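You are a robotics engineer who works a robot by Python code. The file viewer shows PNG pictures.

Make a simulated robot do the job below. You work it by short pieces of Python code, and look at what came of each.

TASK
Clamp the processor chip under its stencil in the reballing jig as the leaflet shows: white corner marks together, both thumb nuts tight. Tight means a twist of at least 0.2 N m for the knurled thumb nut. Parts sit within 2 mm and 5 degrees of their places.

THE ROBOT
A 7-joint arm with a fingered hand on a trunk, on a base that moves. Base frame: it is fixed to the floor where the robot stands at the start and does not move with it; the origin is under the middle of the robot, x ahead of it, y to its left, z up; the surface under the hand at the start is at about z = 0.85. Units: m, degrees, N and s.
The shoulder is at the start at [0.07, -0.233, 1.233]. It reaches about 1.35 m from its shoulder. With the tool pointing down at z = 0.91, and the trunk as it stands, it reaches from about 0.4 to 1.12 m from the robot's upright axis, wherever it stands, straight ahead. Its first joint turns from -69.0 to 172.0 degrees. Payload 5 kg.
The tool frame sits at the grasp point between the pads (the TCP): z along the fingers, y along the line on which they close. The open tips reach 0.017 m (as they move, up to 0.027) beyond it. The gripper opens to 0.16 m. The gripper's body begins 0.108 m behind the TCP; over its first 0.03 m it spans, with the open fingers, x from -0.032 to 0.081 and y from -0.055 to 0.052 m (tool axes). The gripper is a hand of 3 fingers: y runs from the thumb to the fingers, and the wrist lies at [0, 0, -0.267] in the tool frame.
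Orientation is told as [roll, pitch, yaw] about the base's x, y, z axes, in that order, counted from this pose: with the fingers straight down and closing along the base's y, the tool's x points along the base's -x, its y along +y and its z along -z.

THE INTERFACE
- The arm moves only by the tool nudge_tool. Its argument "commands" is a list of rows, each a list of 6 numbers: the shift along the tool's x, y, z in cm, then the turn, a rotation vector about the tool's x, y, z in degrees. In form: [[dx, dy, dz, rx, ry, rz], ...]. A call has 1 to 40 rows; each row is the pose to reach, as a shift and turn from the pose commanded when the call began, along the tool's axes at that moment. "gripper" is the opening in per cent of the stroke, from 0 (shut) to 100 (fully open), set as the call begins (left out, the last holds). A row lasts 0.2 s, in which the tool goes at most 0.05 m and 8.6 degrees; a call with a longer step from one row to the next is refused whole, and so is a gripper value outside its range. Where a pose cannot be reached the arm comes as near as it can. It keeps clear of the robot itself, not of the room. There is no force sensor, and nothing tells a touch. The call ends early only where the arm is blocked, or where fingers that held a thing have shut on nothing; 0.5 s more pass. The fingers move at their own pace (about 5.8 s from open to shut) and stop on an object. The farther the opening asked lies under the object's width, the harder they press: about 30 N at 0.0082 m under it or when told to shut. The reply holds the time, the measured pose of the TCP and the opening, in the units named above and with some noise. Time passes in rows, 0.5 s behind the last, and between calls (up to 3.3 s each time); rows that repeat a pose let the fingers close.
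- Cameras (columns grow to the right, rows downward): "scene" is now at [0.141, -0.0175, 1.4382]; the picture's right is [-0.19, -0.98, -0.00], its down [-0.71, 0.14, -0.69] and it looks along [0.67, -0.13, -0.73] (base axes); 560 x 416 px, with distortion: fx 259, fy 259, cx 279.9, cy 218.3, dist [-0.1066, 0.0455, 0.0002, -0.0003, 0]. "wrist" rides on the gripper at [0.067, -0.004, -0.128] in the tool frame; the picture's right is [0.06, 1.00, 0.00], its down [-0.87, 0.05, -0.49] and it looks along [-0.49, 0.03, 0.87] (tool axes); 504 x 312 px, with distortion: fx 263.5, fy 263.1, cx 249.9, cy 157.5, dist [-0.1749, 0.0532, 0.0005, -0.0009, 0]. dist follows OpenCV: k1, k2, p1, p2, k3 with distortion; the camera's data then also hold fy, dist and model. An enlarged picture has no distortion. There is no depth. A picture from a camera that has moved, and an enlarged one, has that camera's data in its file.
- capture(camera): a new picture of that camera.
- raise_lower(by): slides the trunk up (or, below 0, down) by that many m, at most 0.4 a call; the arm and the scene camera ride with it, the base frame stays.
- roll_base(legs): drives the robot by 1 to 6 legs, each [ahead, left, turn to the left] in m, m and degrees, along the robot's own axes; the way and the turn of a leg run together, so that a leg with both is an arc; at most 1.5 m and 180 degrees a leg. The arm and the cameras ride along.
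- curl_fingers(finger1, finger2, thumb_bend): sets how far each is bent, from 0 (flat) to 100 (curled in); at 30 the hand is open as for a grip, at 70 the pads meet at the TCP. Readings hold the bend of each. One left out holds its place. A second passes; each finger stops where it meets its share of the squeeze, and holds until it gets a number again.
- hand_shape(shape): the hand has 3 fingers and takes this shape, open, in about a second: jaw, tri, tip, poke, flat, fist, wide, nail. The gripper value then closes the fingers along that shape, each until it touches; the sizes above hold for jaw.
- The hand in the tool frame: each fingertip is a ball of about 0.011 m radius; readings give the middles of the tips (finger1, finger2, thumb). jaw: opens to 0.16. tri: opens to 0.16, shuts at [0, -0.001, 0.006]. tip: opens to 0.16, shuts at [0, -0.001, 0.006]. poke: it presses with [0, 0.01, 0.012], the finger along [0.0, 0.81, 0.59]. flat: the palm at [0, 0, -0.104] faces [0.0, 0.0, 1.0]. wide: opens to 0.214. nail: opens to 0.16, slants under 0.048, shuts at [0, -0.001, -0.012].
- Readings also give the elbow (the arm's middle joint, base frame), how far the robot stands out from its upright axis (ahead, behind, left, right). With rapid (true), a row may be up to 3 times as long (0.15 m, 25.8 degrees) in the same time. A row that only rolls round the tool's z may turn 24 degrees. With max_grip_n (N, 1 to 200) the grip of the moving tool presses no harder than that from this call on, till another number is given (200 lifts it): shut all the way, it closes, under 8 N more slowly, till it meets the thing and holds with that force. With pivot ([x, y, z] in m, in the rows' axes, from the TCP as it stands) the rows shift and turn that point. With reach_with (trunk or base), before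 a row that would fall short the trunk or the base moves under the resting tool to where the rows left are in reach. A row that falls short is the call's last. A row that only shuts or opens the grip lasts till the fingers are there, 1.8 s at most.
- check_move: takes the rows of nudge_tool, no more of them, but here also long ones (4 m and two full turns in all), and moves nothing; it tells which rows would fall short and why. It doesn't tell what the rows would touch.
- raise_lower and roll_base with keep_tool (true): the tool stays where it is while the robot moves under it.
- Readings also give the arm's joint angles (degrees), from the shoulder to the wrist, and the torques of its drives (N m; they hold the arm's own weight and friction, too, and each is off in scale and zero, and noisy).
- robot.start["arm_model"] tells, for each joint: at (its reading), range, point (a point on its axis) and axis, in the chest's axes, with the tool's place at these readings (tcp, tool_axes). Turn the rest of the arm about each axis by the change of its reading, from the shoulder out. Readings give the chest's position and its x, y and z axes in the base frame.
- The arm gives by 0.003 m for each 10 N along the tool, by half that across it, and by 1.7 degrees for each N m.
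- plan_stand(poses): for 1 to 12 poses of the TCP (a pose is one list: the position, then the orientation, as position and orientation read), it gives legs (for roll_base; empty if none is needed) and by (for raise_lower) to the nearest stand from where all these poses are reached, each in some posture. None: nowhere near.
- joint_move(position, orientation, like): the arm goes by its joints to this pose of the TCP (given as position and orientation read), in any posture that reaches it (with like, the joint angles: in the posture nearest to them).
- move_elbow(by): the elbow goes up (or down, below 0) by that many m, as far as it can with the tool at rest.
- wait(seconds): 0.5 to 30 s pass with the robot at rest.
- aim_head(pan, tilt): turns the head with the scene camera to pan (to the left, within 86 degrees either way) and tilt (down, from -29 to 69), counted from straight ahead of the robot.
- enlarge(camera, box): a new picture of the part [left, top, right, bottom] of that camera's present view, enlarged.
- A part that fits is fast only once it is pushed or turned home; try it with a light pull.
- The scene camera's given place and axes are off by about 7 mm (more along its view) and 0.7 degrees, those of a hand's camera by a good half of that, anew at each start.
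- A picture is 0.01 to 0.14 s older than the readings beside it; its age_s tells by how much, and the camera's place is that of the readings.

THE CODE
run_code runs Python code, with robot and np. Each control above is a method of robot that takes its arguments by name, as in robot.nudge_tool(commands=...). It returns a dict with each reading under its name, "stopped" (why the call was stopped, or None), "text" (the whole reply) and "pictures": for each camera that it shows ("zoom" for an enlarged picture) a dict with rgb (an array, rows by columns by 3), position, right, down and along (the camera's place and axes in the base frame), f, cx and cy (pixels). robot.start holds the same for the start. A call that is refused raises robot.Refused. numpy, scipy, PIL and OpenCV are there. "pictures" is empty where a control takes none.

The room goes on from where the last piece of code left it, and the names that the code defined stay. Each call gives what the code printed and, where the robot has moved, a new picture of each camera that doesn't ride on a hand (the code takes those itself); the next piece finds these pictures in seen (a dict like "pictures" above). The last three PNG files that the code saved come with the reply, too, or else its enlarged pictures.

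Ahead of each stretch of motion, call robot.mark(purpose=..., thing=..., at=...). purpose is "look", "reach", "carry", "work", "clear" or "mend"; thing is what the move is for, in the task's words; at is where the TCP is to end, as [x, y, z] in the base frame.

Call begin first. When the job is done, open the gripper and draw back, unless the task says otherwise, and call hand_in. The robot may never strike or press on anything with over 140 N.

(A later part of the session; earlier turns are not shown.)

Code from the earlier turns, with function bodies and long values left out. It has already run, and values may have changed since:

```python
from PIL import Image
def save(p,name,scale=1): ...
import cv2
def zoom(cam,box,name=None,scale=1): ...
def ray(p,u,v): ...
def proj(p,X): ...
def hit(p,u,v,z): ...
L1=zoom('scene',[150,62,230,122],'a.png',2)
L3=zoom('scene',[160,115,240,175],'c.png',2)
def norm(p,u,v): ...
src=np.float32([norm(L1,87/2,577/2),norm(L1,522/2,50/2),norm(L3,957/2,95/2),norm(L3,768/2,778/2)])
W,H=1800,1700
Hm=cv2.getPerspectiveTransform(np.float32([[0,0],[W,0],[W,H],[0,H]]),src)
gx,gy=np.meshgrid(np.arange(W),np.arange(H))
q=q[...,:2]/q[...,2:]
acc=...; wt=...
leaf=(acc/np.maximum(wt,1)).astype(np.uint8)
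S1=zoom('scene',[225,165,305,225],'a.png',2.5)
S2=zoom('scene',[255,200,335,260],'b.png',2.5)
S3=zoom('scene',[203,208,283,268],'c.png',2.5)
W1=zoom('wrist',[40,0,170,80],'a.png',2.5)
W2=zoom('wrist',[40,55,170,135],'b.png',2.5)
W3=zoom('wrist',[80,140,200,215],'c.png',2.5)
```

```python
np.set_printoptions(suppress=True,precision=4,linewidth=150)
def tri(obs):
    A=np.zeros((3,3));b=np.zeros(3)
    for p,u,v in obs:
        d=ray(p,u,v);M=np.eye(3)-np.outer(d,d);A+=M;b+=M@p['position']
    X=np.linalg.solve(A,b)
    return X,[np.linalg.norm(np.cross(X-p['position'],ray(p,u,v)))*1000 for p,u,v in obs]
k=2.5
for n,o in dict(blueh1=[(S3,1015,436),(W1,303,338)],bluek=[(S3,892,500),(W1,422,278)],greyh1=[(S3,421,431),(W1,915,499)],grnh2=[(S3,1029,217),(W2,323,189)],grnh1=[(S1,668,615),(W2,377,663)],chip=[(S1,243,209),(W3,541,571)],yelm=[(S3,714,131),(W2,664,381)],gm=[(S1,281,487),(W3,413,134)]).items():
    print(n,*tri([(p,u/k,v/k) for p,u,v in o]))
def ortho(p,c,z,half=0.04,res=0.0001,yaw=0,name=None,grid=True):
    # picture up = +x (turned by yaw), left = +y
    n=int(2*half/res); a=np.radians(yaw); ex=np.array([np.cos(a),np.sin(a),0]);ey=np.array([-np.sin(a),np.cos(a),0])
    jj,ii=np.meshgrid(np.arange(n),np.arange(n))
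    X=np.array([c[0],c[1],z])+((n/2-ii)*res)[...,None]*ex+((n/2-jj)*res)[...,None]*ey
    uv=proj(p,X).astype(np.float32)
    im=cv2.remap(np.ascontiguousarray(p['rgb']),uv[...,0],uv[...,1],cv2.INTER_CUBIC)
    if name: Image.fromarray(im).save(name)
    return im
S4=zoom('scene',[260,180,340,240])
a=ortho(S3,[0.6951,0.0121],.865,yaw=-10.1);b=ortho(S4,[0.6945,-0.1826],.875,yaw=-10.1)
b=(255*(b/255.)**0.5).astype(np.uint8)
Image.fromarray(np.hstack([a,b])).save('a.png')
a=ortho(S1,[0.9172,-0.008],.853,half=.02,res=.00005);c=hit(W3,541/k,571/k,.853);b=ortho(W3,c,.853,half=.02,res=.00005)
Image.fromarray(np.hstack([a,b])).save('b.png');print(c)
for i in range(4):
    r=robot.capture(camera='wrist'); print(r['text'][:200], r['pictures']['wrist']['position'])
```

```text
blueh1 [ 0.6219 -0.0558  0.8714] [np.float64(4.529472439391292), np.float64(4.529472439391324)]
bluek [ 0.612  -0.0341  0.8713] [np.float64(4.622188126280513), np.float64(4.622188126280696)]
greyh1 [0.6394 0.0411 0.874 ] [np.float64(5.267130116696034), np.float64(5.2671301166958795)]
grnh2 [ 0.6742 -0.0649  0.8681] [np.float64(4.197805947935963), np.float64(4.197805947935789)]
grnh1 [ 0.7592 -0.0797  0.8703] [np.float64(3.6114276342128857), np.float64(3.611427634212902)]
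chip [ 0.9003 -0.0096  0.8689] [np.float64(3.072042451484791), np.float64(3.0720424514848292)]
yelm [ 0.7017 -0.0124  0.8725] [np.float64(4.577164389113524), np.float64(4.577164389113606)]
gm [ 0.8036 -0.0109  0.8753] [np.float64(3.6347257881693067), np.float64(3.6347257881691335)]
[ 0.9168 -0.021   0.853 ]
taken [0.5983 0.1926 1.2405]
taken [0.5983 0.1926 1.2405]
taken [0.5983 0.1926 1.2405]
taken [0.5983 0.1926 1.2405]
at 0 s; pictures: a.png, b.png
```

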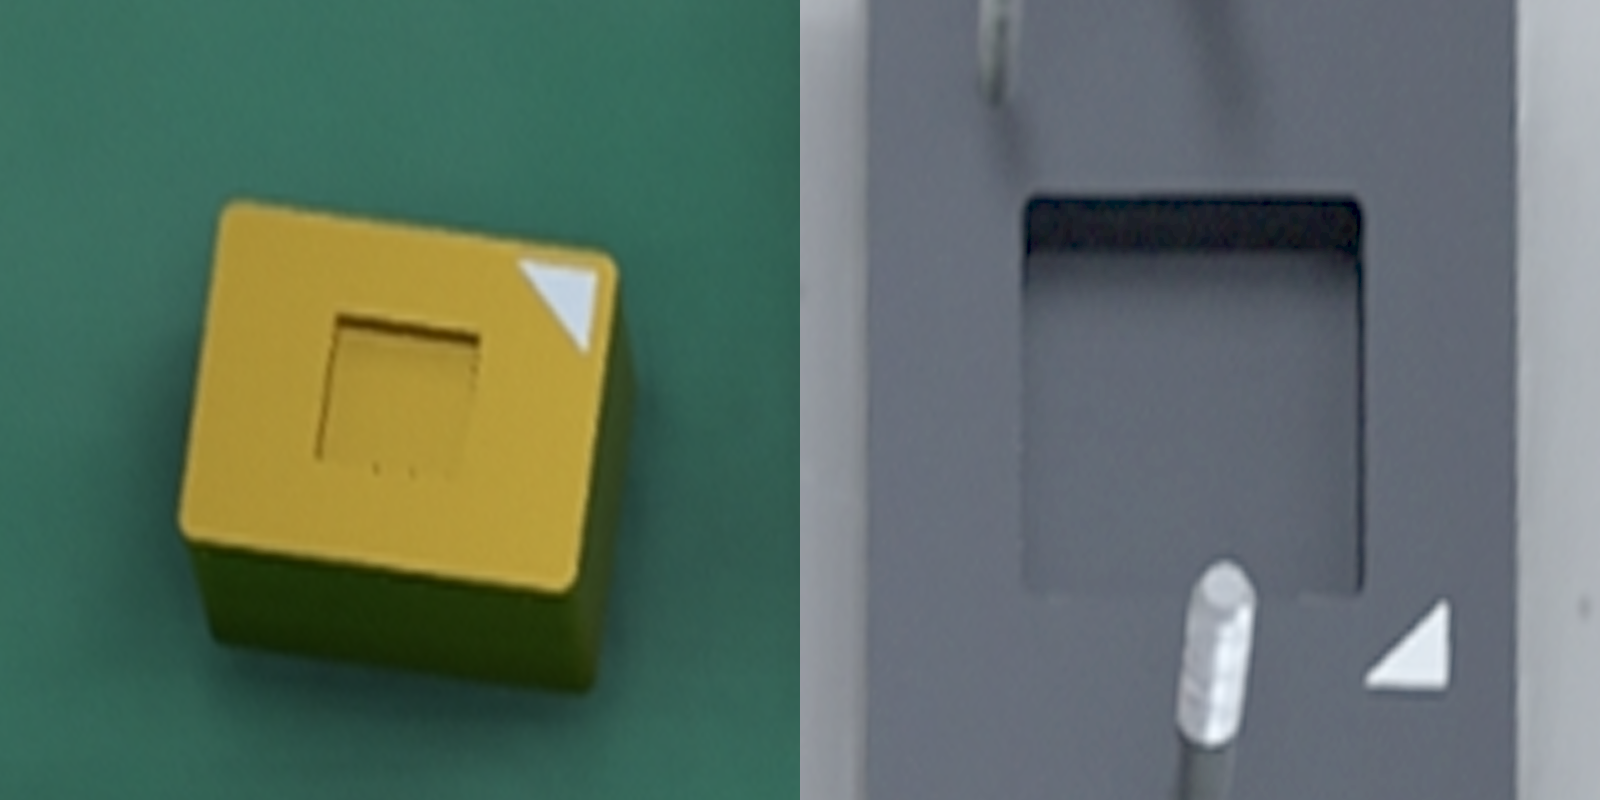

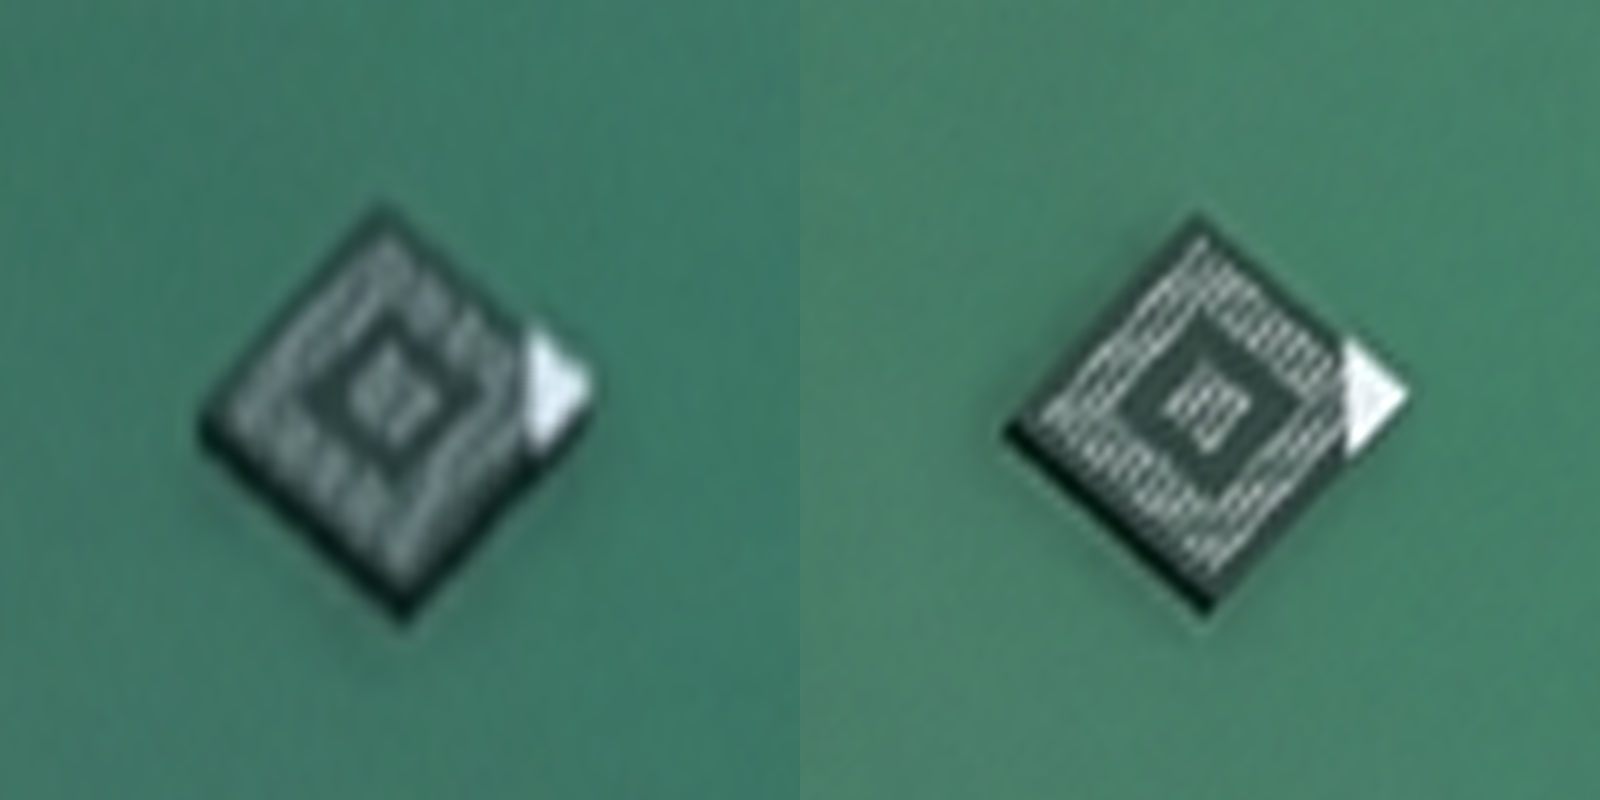

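```python
F1=zoom('scene',[60,130,140,190],'a.png',2)
F2=zoom('wrist',[350,100,450,200],'b.png',2)
F3=zoom('wrist',[0,20,100,140],'c.png',2)
from scipy.spatial.transform import Rotation as Rot, Slerp
R0=np.diag([-1.,1,-1])
def Rrpy(o): return Rot.from_euler('xyz',o,degrees=True).as_matrix()@R0
def rpy(R): return Rot.from_matrix(R@R0).as_euler('xyz',degrees=True)
for pos in ([0.695,0.005,0.87],[0.917,-0.015,0.86],[0.695,-0.19,0.89],[0.596,0.048,0.87],[0.65,-0.18,0.9],[0.74,-0.195,0.9]):
    out=[]
    for yaw in range(-180,180,30):
        r=robot.plan_stand(poses=[pos+[0,0,yaw]])
        out.append((yaw,r.get('legs'),r.get('by')))
    print(pos,out)
print(r)
```

```text
[0.695, 0.005, 0.87] [(-180, [], 0.0), (-150, [], 0.0), (-120, [[0.0, 0.0, -15.0]], 0.0), (-90, [], 0.0), (-60, [], 0.0), (-30, [], 0.0), (0, [], 0.0), (30, [], 0.0), (60, [], 0.0), (90, [], 0.0), (120, [], 0.0), (150, [], 0.0)]
[0.917, -0.015, 0.86] [(-180, [[0.075, 0.0, 0.0]], 0.0), (-150, [[0.0, 0.0, 15.0]], 0.0), (-120, [[0.0, 0.075, 0.0]], 0.0), (-90, [[0.075, 0.0, 0.0]], 0.0), (-60, [[0.075, 0.0, 0.0]], 0.0), (-30, [[0.075, 0.0, 0.0]], 0.0), (0, [[0.075, 0.0, 0.0]], 0.0), (30, [[0.075, 0.0, 0.0]], 0.0), (60, [[0.075, 0.0, 0.0]], 0.0), (90, [[0.075, 0.0, 0.0]], 0.0), (120, [[0.075, 0.0, 0.0]], 0.0), (150, [[0.075, 0.0, 0.0]], 0.0)]
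[0.695, -0.19, 0.89] [(-180, [], 0.0), (-150, [], -0.2), (-120, [[0.0, 0.0, -15.0]], 0.0), (-90, [], 0.0), (-60, [], 0.0), (-30, [], 0.0), (0, [], 0.0), (30, [], 0.0), (60, [], 0.0), (90, [], 0.0), (120, [], 0.0), (150, [], 0.0)]
[0.596, 0.048, 0.87] [(-180, [], 0.0), (-150, [], 0.0), (-120, [[0.0, 0.0, -15.0]], 0.0), (-90, [], 0.0), (-60, [], 0.0), (-30, [], 0.0), (0, [], 0.0), (30, [], 0.0), (60, [], 0.0), (90, [], 0.0), (120, [], 0.0), (150, [], 0.0)]
[0.65, -0.18, 0.9] [(-180, [], 0.0), (-150, [], -0.1), (-120, [[0.0, 0.0, -15.0]], 0.0), (-90, [], 0.0), (-60, [], 0.0), (-30, [], 0.0), (0, [], 0.0), (30, [], 0.0), (60, [], 0.0), (90, [], 0.0), (120, [], 0.0), (150, [], 0.0)]
[0.74, -0.195, 0.9] [(-180, [], 0.0), (-150, [[0.075, -0.075, 0.0]], 0.0), (-120, [[0.0, 0.0, -15.0]], 0.0), (-90, [], 0.0), (-60, [], 0.0), (-30, [], 0.0), (0, [], 0.0), (30, [], 0.0), (60, [], 0.0), (90, [], 0.0), (120, [], 0.0), (150, [], 0.0)]
{'stopped': None, 'text': 'legs: []\nby: 0.0', 'legs': [], 'by': 0.0, 'pictures': {}}
at 0 s; pictures: scene, a.png, b.png, c.png
```

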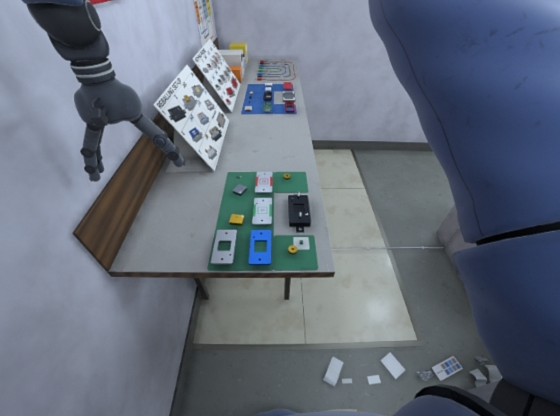

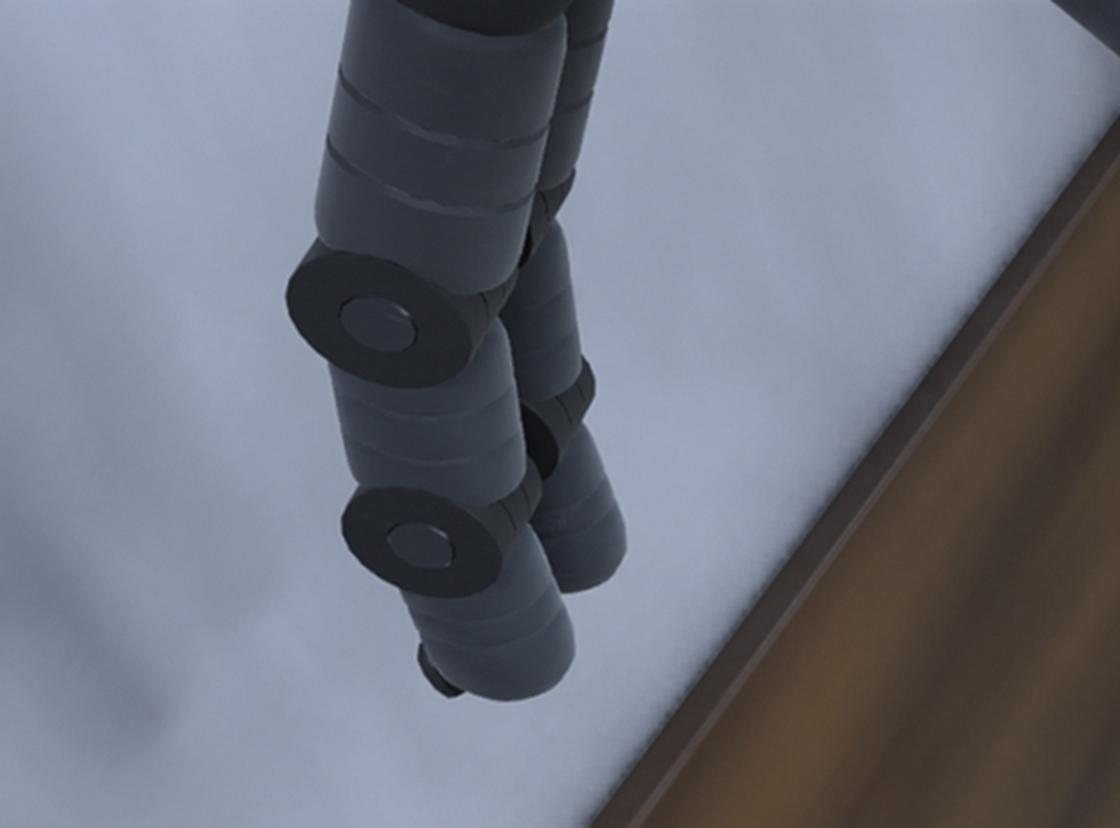

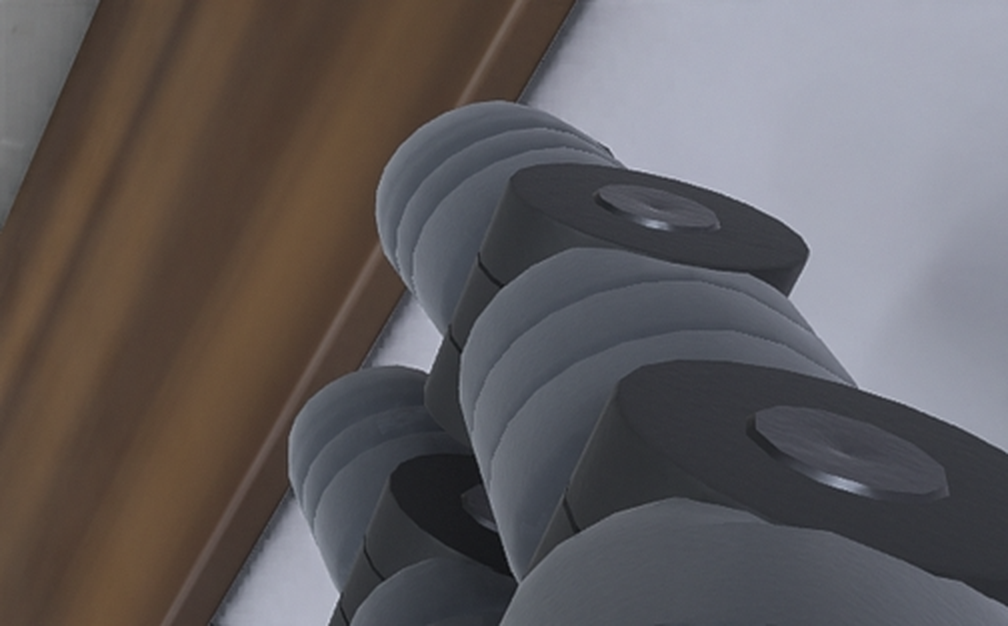

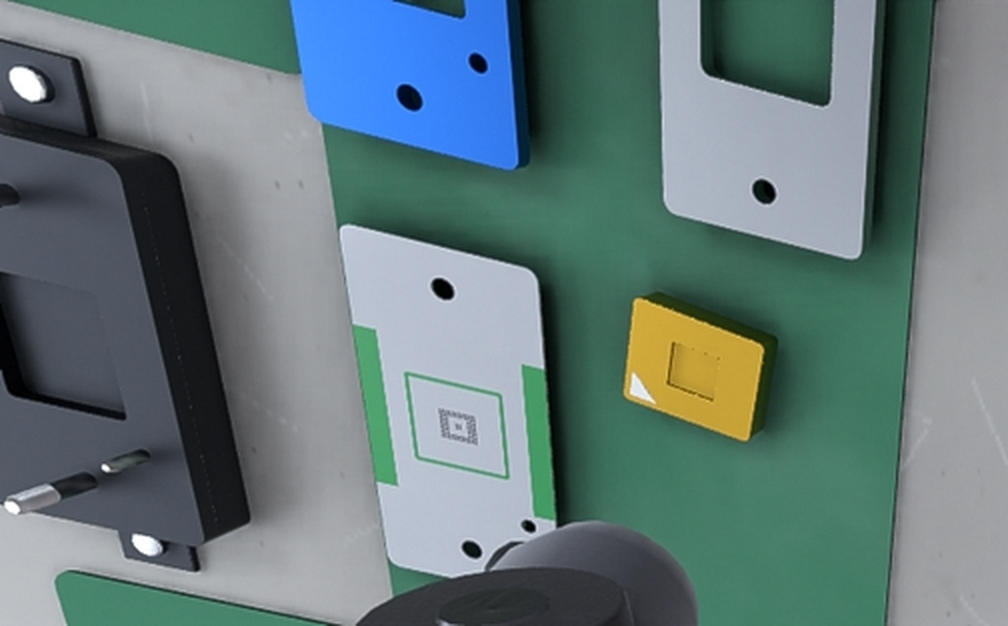

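```python
cmdP=np.array(robot.start['position']);cmdR=Rrpy([0,0,0])
def row(P,R):
    return list(cmdR.T@(np.asarray(P)-cmdP)*100)+list(Rot.from_matrix(cmdR.T@R).as_rotvec(degrees=True))
def Ry(y): return Rrpy([0,0,y])
def chk(poses):
    r=robot.check_move(commands=[[float(x) for x in row(P,Ry(y))] for P,y in poses]); return r['text']
print(chk([([0.695,0.005,0.97],73),([0.695,0.005,0.86],73),([0.695,-0.19,0.95],-10),([0.695,-0.19,0.88],-10)]))
print(chk([([0.917,-0.015,0.97],48),([0.917,-0.015,0.85],48)]))
print(chk([([0.917,-0.015,0.97],-42),([0.917,-0.015,0.85],-42)]))
print(chk([([0.87,-0.19,0.97],0),([0.87,-0.19,0.86],0)]))
print(chk([([0.596,0.048,0.97],80),([0.596,0.048,0.97],170),([0.596,0.048,0.86],170)]))
print(chk([([0.65,-0.18,0.9],0)]+[([0.65,-0.18,0.9],-y) for y in range(15,180,15)]))
print(chk([([0.65,-0.18,0.9],0)]+[([0.65,-0.18,0.9],y) for y in range(15,180,15)]))
```

```text
every row is in reach
fingertips at the last pose, as now bent (base frame): [[0.695, -0.099, 0.875], [0.725, -0.104, 0.875], [0.678, -0.281, 0.877]]
every row is in reach
fingertips at the last pose, as now bent (base frame): [[0.839, 0.034, 0.845], [0.859, 0.056, 0.845], [0.985, -0.077, 0.847]]
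every row is in reach
fingertips at the last pose, as now bent (base frame): [[0.965, 0.062, 0.845], [0.988, 0.042, 0.845], [0.855, -0.083, 0.847]]
every row is in reach
fingertips at the last pose, as now bent (base frame): [[0.854, -0.1, 0.855], [0.884, -0.1, 0.855], [0.869, -0.282, 0.857]]
every row is in reach
fingertips at the last pose, as now bent (base frame): [[0.594, -0.043, 0.855], [0.565, -0.038, 0.855], [0.611, 0.139, 0.857]]
would fall short: row 8, 9, 10, 11, 12 (row 8: joint 5, 7 at its end (1 is at the shoulder); short by 0.002 m and 9.0 degrees; another posture of the arm reaches the last pose; with reach_with the robot looks for a place from which the rows are in reach)
fingertips at the last pose, as now bent (base frame): [[0.687, -0.263, 0.895], [0.658, -0.271, 0.895], [0.625, -0.091, 0.897]]
every row is in reach
fingertips at the last pose, as now bent (base frame): [[0.64, -0.271, 0.895], [0.611, -0.263, 0.895], [0.673, -0.091, 0.897]]
at 0 s; pictures: scene
```

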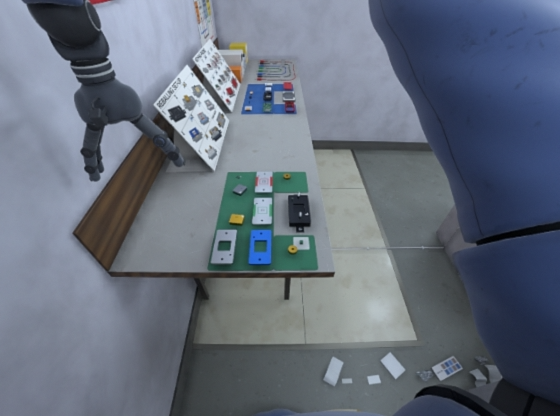

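```python
F4=zoom('wrist',[40,100,140,200])
views=[]   # wrist stops
def tiles(cam='wrist'):
    out=[]
    for y0 in (0,100,200):
        for x0 in (0,162,324):
            out.append(zoom(cam,[x0,y0,x0+180,y0+112]))
    return out
def record(r,tag):
    v=dict(tag=tag,r={k:r[k] for k in r if k not in('pictures','text','arm_model')},tiles=tiles(),full=robot.capture(camera='wrist')['pictures']['wrist']); views.append(v); return v
record(robot.start,'start')
last=robot.start
def brief(r):
    print('t',r['time'],'P',r['position'],'O',r['orientation'],'open',r['opening'],'tips',r['fingertips'],'\n  q',r['joint angles'],'tau',r['joint torques'],'chest',r['chest position'],'STOP' if r['stopped'] else '',r['stopped'] or '')
def send(poses,quiet=False,**kw):
    global cmdP,cmdR,last
    rows=[[float(x) for x in row(P,R)] for P,R in poses]
    r=robot.nudge_tool(commands=rows,**kw); last=r
    if r['stopped']:
        print(r['text']); cmdP=np.array(r['position']);cmdR=Rrpy(r['orientation'])
    else:
        cmdP=np.array(poses[-1][0],float);cmdR=poses[-1][1]
        if not quiet: brief(r)
    return r
def path(wps,v=0.035,w=7.5,blend=0.02,nmin=2):
    # flowing path through waypoints (P,R), eased at both ends
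    Ps=[cmdP]+[np.array(p,float) for p,_ in wps];Rs=[cmdR]+[R for _,R in wps]
    c=[max(np.linalg.norm(Ps[i+1]-Ps[i])/v,np.degrees(Rot.from_matrix(Rs[i].T@Rs[i+1]).magnitude())/w,1e-6) for i in range(len(wps))]
    T=np.r_[0,np.cumsum(c)];tot=T[-1]
    n=max(nmin,int(np.ceil(tot+min(2,tot))))
    vel=np.minimum(np.minimum(np.arange(n)+0.7,n-np.arange(n)-0.3)/2.4,1); s=np.cumsum(vel)/vel.sum()*tot; s[-1]=tot; s=np.minimum(s,tot)
    sl=Slerp(T,Rot.from_matrix(Rs));Pa=np.array(Ps)
    return [(np.array([np.interp(t,T,Pa[:,j]) for j in range(3)]),sl(t).as_matrix()) for t in s]
def go(wps,v=0.035,w=7.5,hold=0,nmin=2,**kw):
    ps=path(wps,v,w,nmin=nmin); ps+= [ps[-1]]*hold
    return send(ps,**kw)
def pct(m): return float(m/0.16*100)
robot.mark(purpose='reach',thing='yellow chip nest',at=[0.695,0.005,0.86])
r=robot.hand_shape(shape='nail');brief(r)
r=go([([0.687,0.04,1.0],Ry(50))],gripper=pct(0.046))
v=record(r,'way1');save(v['full'],'a.png',2)
```

```text
t 0.9 P [0.6651, 0.1987, 1.1126] O [0.1, 0.1, 0.0] open 0.1603 tips [[0.0149, 0.0902, 0.0071], [-0.0151, 0.09, 0.0068], [0.0003, -0.0923, 0.0054]] 
  q [117.7, 2.9, -95.8, 94.0, -83.7, 27.1, 91.2] tau [69.15, 8.64, 13.55, -7.31, -0.11, 0.27, -0.02] chest [0.0055, -0.0011, 1.233]  
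t 3.9 P [0.6853, 0.0404, 1.0024] O [0.2, 0.0, 49.9] open 0.0471 tips [[0.0151, 0.0332, -0.0126], [-0.015, 0.0337, -0.0117], [-0.0002, -0.0351, -0.0137]] 
  q [121.4, 15.1, -115.3, 108.4, -64.8, 23.6, 41.9] tau [69.77, 3.94, 12.47, -7.06, -0.01, 0.48, 0.07] chest [0.0058, -0.0031, 1.2344]
at 4 s; pictures: scene, a.png
```

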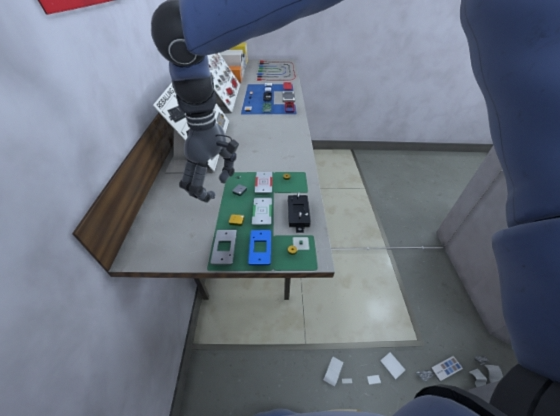

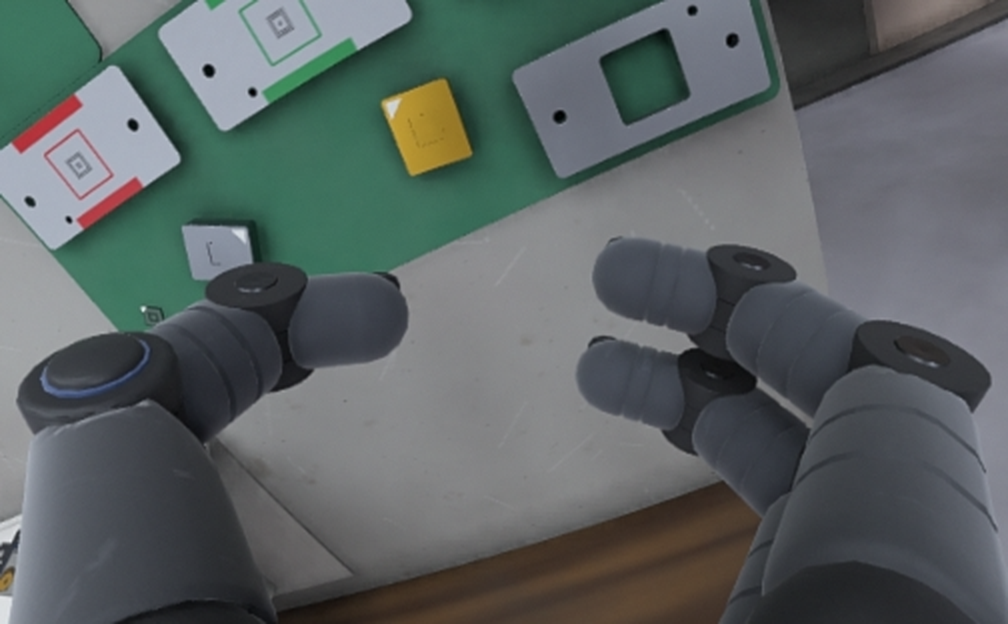

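```python
G1=zoom('scene',[170,148,250,208],'a.png',2.5)
G2=zoom('wrist',[150,110,230,190],'b.png',2)
G3=zoom('wrist',[270,110,380,215],'c.png',2.5)
print(G1['position'],G1['along'],G1['right'])
print(v['full']['position'],v['full']['along'],v['full']['right'],v['full']['down'])
print(r['text'])
```

```text
[ 0.1409 -0.019   1.4391] [ 0.6742 -0.1262 -0.7277] [-0.1853 -0.9827 -0.0013]
[ 0.6469 -0.015   1.1292] [ 0.2882  0.3972 -0.8713] [-0.8035  0.5952  0.0056] [0.5209 0.6985 0.4907]
time: 3.9
position: [0.6853, 0.0404, 1.0024]
orientation: [0.2, 0.0, 49.9]
opening: 0.0471
shape: nail
bend: [63.0, 63.0, 47.0]
fingertips: [[0.0151, 0.0332, -0.0126], [-0.015, 0.0337, -0.0117], [-0.0002, -0.0351, -0.0137]]
joint angles: [121.4, 15.1, -115.3, 108.4, -64.8, 23.6, 41.9]
joint torques: [69.77, 3.94, 12.47, -7.06, -0.01, 0.48, 0.07]
elbow: [0.5488, -0.3475, 1.5096]
joints allow a turn about the tool's z of: [130.0, -220.0]
trunk travel left (down, up): [-0.623, 0.317]
robot x, y, heading: [0.0007, -0.0006, 0.1]
stands out: [0.767, 0.28, 0.28, 0.434]
chest position: [0.0058, -0.0031, 1.2344]
chest axes: [[1.0, 0.0, -0.0046], [0.0, 1.0, 0.0022], [0.0046, -0.0022, 1.0]]
head pan, tilt: [-10.7, 46.4]
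at 4 s; pictures: a.png, b.png, c.png
```

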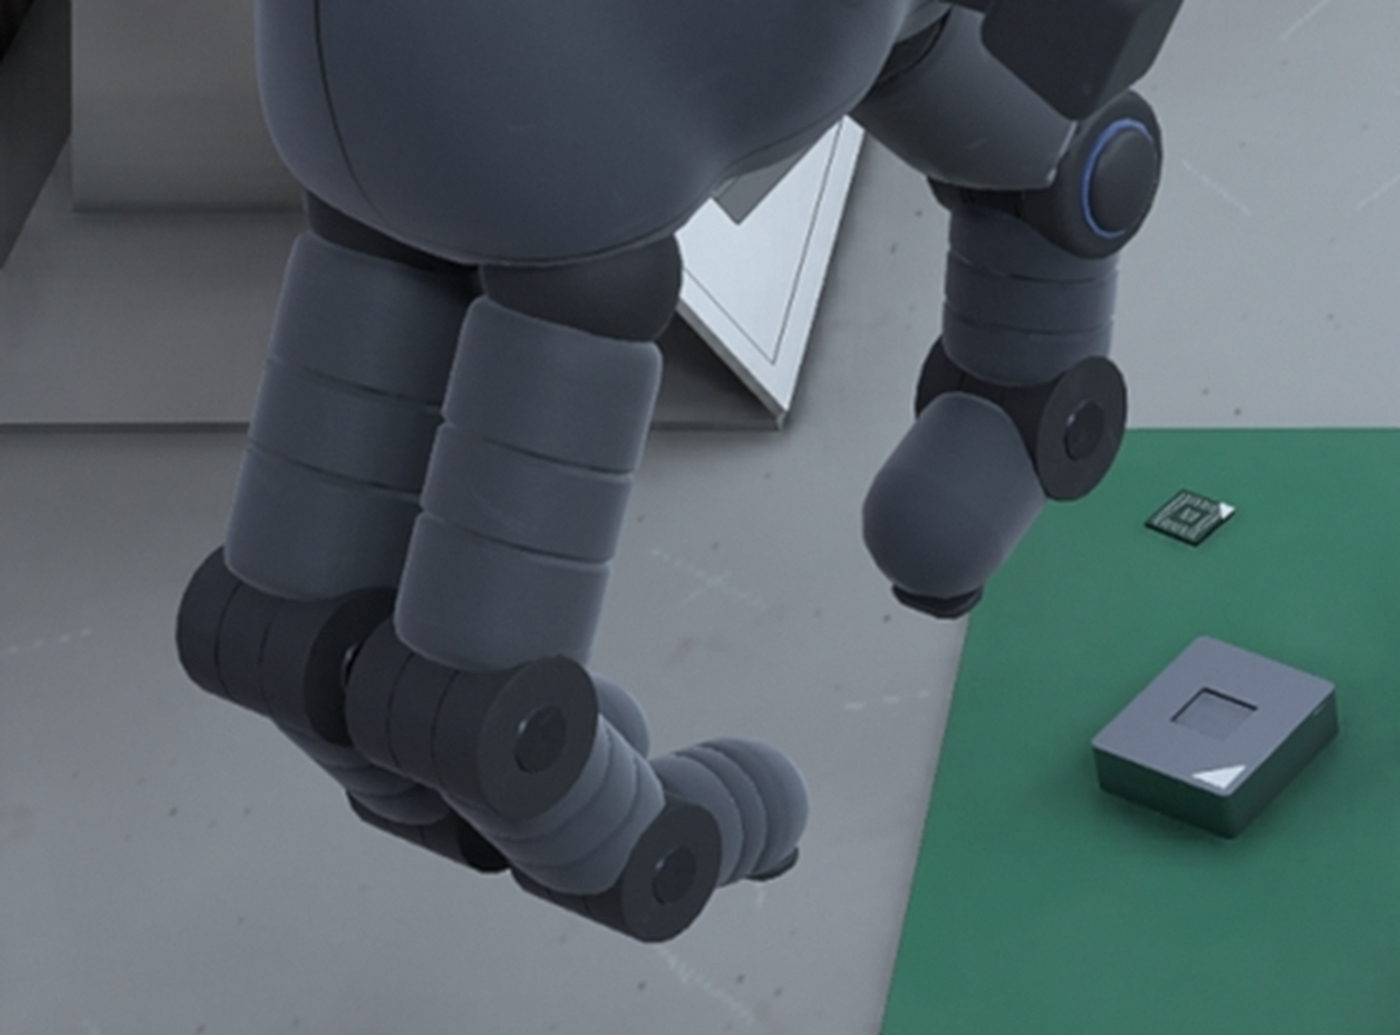

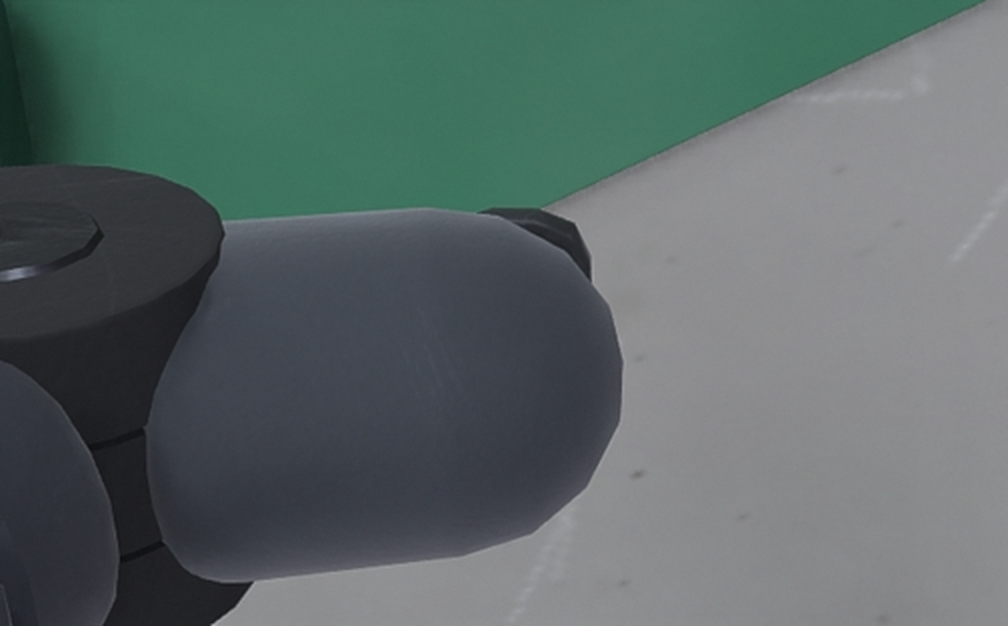

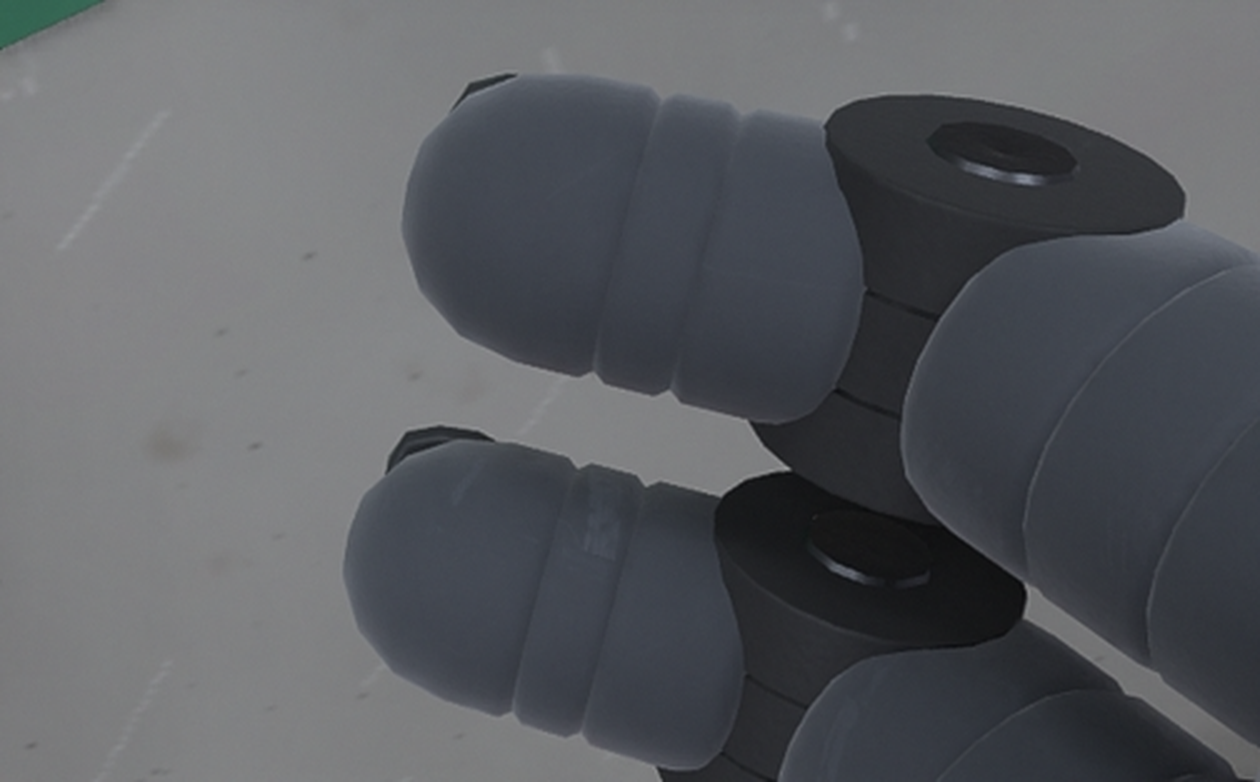

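```python
from scipy.optimize import least_squares
from scipy import ndimage as ndi
def camR(p):
    M=np.stack([p['right'],p['down'],p['along']],1);U,_,Vt=np.linalg.svd(M);return U@Vt
cal={'wrist':np.zeros(6),'scene':np.zeros(6)}
def fix(p,c,d=None):
    R=camR(p);q=dict(p);q['position']=p['position']+R@c[:3];R=R@Rot.from_rotvec(c[3:6]).as_matrix()
    if d is not None:
        q['position']=q['position']+d[:3];R=Rot.from_rotvec(d[3:6]).as_matrix()@R
    q['right'],q['down'],q['along']=R.T;return q
def best_tile(ts,X,c,margin=12):
    b=None
    for t in ts:
        q=fix(t,c);u,v=proj(q,X);h,w=t['rgb'].shape[:2];m=min(u,v,w-u,h-v)
        if m>margin and (b is None or m>b[0]): b=(m,t,q)
    return b
def blob(q,X,kind,half=0.012,res=0.00005,area=(8,60)):
    im=ortho(q,X,X[2],half,res).astype(float);n=im.shape[0]
    g=im.max(2) if kind=='hole' else -im.min(2) 
    valid=ndi.binary_erosion(ortho(dict(q,rgb=np.full(q['rgb'].shape,255,np.uint8)),X,X[2],half,res)[...,0]>250,iterations=4)
    g=ndi.gaussian_filter(g,1.5)
    lo=np.percentile(g[valid],1.);hi=np.percentile(g[valid],70 if kind=='hole' else 30)
    lab,m=ndi.label((g<lo+(hi-lo)*(0.6 if kind=='hole' else 0.5))&valid);best=None
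    for i in range(1,m+1):
        mk=lab==i;A=mk.sum()*(res*1000)**2
        if not area[0]<A<area[1]: continue
        mk=ndi.binary_fill_holes(mk);A=mk.sum()*(res*1000)**2
        if (ndi.binary_dilation(mk)&~valid).any(): continue
        ci,cj=ndi.center_of_mass(mk);d=np.hypot(ci-n/2,cj-n/2)
        if best is None or d<best[0]: best=(d,np.array([X[0]+(n/2-ci)*res,X[1]+(n/2-cj)*res,X[2]]),A)
    return best
k=2.5
F={}
for n,p,u,vv,z in [('blue1',S3,1015,436,.868),('blue2',S3,992,881,.868),('bluek',S3,892,500,.868),('grey1',S3,421,431,.868),('grey2',S3,344,877,.868),('greyk',S3,484,801,.868),('red1',S1,692,154,.863),('red2',S1,678,428,.863),('redk',S1,596,195,.863),('grn1',S1,668,615,.863),('grn2',S1,650,960,.863),('grnk',S1,560,666,.863),('nut1',S1,1080,188,.868),('nut2',S2,660,841,.868),('Tyel',S3,698,140,.864),('Tgry',S1,276,475,.864),('Tjig',S2,902,242,.875)]:
    F[n]=hit(p,u/k,vv/k,z)
obs=[]
def measure(vi,names=None,half=0.012,off=np.zeros(3),verbose=True):
    global obs
    v=views[vi];cam=v.get('cam','wrist');vi=vi%len(views)
    for n in (names or F):
        X=F[n]+off;b=best_tile(v['tiles'],X,cal[cam])
        if b is None: continue
        ar=(20,50) if n[0]=='T' else ((12,27) if n[-1]=='k' else (27,55))
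        o=blob(b[2],X,'tri' if n[0]=='T' else 'hole',half,area=ar)
        if o is None: continue
        u,w=proj(b[2],o[1]);t=b[1]
        obs=[x for x in obs if not(x[0]==vi and x[1]==n)]
        obs.append((vi,n,np.array(norm(t,u,w))))
        if verbose: print(vi,n,((o[1]-X)*1000).round(2),'d=%.2f'%(2*np.sqrt(o[2]/np.pi)))
views.append(dict(tag='scene0',cam='scene',tiles=[S1,S2,S3,S4]))
measure(2)
measure(0,off=np.array([0.004,-0.008,0]));measure(1,off=np.array([0.004,-0.005,0]))
```

```text
2 blue1 [0.28 0.05 0.  ] d=6.87
2 blue2 [0.12 0.11 0.  ] d=6.88
2 bluek [0.1  0.11 0.  ] d=4.97
2 grey1 [0.28 0.   0.  ] d=6.84
2 grey2 [0.09 0.05 0.  ] d=6.90
2 greyk [-0.03 -0.02  0.  ] d=5.02
2 red1 [0.22 0.02 0.  ] d=6.75
2 red2 [0.2 0.1 0. ] d=6.60
2 redk [0.38 0.16 0.  ] d=4.69
2 grn1 [0.15 0.04 0.  ] d=6.77
2 grn2 [0.5  0.05 0.  ] d=6.70
2 grnk [0.2 0.1 0. ] d=4.79
2 nut1 [0.19 0.01 0.  ] d=6.37
2 nut2 [0.22 0.07 0.  ] d=6.75
2 Tyel [-0.3   0.27  0.  ] d=6.92
2 Tgry [0.22 0.45 0.  ] d=6.61
2 Tjig [0.46 0.23 0.  ] d=6.73
0 blue1 [ 0.24 -1.95  0.  ] d=6.76
0 bluek [ 0.26 -2.03  0.  ] d=4.81
0 grey1 [-0.88 -4.01  0.  ] d=6.65
0 grn1 [-1.46 -2.64  0.  ] d=6.52
0 grn2 [-0.14 -2.31  0.  ] d=6.56
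0 grnk [-1.12 -2.8   0.  ] d=4.67
0 Tyel [-1.94 -3.94  0.  ] d=6.67
0 Tgry [-2.9  -4.53  0.  ] d=6.55
1 grey1 [ 0.9  -7.22  0.  ] d=6.69
1 grey2 [ 1.53 -6.43  0.  ] d=6.73
1 greyk [ 1.16 -6.47  0.  ] d=4.93
1 red1 [-0.92 -8.3   0.  ] d=6.71
1 red2 [ 0.21 -7.66  0.  ] d=6.66
1 redk [-0.74 -8.4   0.  ] d=4.73
1 grn1 [ 0.83 -7.34  0.  ] d=6.67
1 grnk [ 1.12 -7.38  0.  ] d=4.81
1 Tyel [-0.12 -7.24  0.  ] d=6.67
at 4 s; pictures: none, as the robot has not moved
```

```python
def BA(sp=0.0003,sr=0.04,verbose=True,extra=None):
    names=sorted({o[1] for o in obs});vs=sorted({o[0] for o in obs})
    x0=np.r_[cal['wrist'],cal['scene'],np.zeros(6*len(vs)),np.concatenate([F[n] for n in names])]
    ni={n:i for i,n in enumerate(names)}
    byv={vi:([ni[o[1]] for o in obs if o[0]==vi],np.array([o[2] for o in obs if o[0]==vi])) for vi in vs}
    def f(x,parts=False):
        c={'wrist':x[:6],'scene':x[6:12]};D=x[12:12+6*len(vs)].reshape(-1,6);X=x[12+6*len(vs):].reshape(-1,3);res=[]
        for j,vi in enumerate(vs):
            v=views[vi];q=fix(v['tiles'][0],c[v.get('cam','wrist')],D[j]);idx,uv=byv[vi]
            d=X[idx]-q['position'];z=d@q['along']
            res.append(((np.stack([d@q['right']/z,d@q['down']/z],1)-uv)/np.hypot(0.00015,0.00004/z)[:,None]).ravel())
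        if parts: return res
        res+= [x[:3]/0.003,x[3:6]/np.radians(0.4),x[6:9]/0.007,x[9:12]/np.radians(0.7),(D[:,:3]/sp).ravel(),(D[:,3:]/np.radians(sr)).ravel()]
        for pl in ('blue','grey','red','grn'):
            res.append(np.array([X[ni[pl+'1'],2]-X[ni[pl+'2'],2],X[ni[pl+'1'],2]-X[ni[pl+'k'],2]])/0.00005)
        res.append(np.array([X[ni['red1'],2]-X[ni['grn1'],2],X[ni['Tyel'],2]-X[ni['Tgry'],2],X[ni['nut1'],2]-X[ni['nut2'],2]])/0.00005)
        res.append((X[:,2]-0.868)/0.03)
        if extra: res.append(extra(c,X,ni))
        return np.concatenate(res)
    s=least_squares(f,x0,x_scale=0.001);x=s.x
    cal['wrist']=x[:6];cal['scene']=x[6:12];X=x[12+6*len(vs):].reshape(-1,3);D=x[12:12+6*len(vs)].reshape(-1,6)
    sd=np.sqrt(np.diag(np.linalg.inv(s.jac.T@s.jac)))
    for n in names:F[n]=X[ni[n]]
    for j,vi in enumerate(vs): views[vi]['d']=D[j]
    if verbose:
        print('wrist',x[:3]*1000,np.degrees(x[3:6]),'sd',sd[:3]*1000,np.degrees(sd[3:6]));print('scene',x[6:9]*1000,np.degrees(x[9:12]))
        for j,(vi,r_) in enumerate(zip(vs,f(x,True))): print(vi,views[vi]['tag'],len(r_)//2,'rms %.2f'%np.sqrt((r_**2).mean()),(D[j,:3]*1000).round(2),np.degrees(D[j,3:]).round(3))
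        print({n:X[ni[n]].round(4).tolist() for n in names})
        print([round(np.linalg.norm(F[p+'1']-F[p+'2'])*1000,2) for p in('blue','grey','red','grn')],[round(np.degrees(np.arctan2(*(F[p+'1']-F[p+'2'])[1::-1])),2) for p in('blue','grey','red','grn')])
BA()
# finger balls against the given mount
def mount(v):
    R=Rrpy(v['r']['orientation']);p=v['tiles'][0];return R.T@(p['position']-np.array(v['r']['position'])),R.T@camR(p)
for v in views[:2]: print(mount(v))
def drawballs(p,r,c,scale=2):
    q=fix(p,c);im=cv2.resize(p['rgb'],None,fx=scale,fy=scale,interpolation=cv2.INTER_CUBIC);R=Rrpy(r['orientation'])
    for t in r['fingertips']:
        C=np.array(r['position'])+R@np.array(t);d=C-q['position'];d/=np.linalg.norm(d);a=np.cross(d,[0,0,1]);a/=np.linalg.norm(a);b=np.cross(d,a)
        th=np.linspace(0,2*np.pi,60);pts=proj(q,C+0.011*(np.outer(np.cos(th),a)+np.outer(np.sin(th),b)))
        cv2.polylines(im,[((pts+.5)*scale-.5).round().astype(np.int32)],True,(255,0,0),1)
    return im
Image.fromarray(np.vstack([drawballs(G2,views[1]['r'],cal['wrist']),drawballs(G3,views[1]['r'],cal['wrist'])])).save('a.png')
Image.fromarray(np.vstack([drawballs(F4,views[0]['r'],cal['wrist']),drawballs(F2,views[0]['r'],cal['wrist'])])).save('b.png')
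```

```text
wrist [ 1.0895 -0.6056 -1.3957] [-0.3375 -0.0069 -0.0477] sd [1.3926 1.9387 2.4476] [0.1372 0.1605 0.2626]
scene [ 2.2805 -3.1966  6.5514] [0.0768 0.5653 0.2123]
0 start 8 rms 0.36 [-0.01  0.01  0.03] [-0.01  -0.002  0.021]
1 way1 9 rms 0.21 [-0.   -0.   -0.02] [ 0.007  0.007 -0.021]
2 scene0 17 rms 0.30 [ 0.01 -0.01 -0.  ] [-0.001 -0.    -0.002]
{'Tgry': [0.8192, -0.0203, 0.8648], 'Tjig': [0.6754, -0.2126, 0.868], 'Tyel': [0.7068, -0.0177, 0.8648], 'blue1': [0.626, -0.0635, 0.8668], 'blue2': [0.5379, -0.047, 0.8668], 'bluek': [0.616, -0.0414, 0.8668], 'grey1': [0.6444, 0.0342, 0.8688], 'grey2': [0.5564, 0.0507, 0.8687], 'greyk': [0.5664, 0.0286, 0.8687], 'grn1': [0.7679, -0.0903, 0.8618], 'grn2': [0.6799, -0.0737, 0.8618], 'grnk': [0.7578, -0.0682, 0.8618], 'nut1': [0.8749, -0.194, 0.868], 'nut2': [0.5542, -0.1399, 0.868], 'red1': [0.91, -0.1171, 0.8618], 'red2': [0.8218, -0.1005, 0.8618], 'redk': [0.8999, -0.095, 0.8618]}
[np.float64(89.66), np.float64(89.5), np.float64(89.81), np.float64(89.5)] [np.float64(-10.64), np.float64(-10.64), np.float64(-10.66), np.float64(-10.69)]
(array([ 0.0666, -0.006 , -0.1278]), array([[ 0.0623, -0.8691, -0.4908],
       [ 0.9981,  0.0533,  0.0323],
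       [-0.0019, -0.4918,  0.8707]]))
(array([ 0.0671, -0.0059, -0.1268]), array([[ 0.0622, -0.8698, -0.4895],
       [ 0.9981,  0.0532,  0.0324],
       [-0.0021, -0.4905,  0.8714]]))
at 4 s; pictures: a.png, b.png
```

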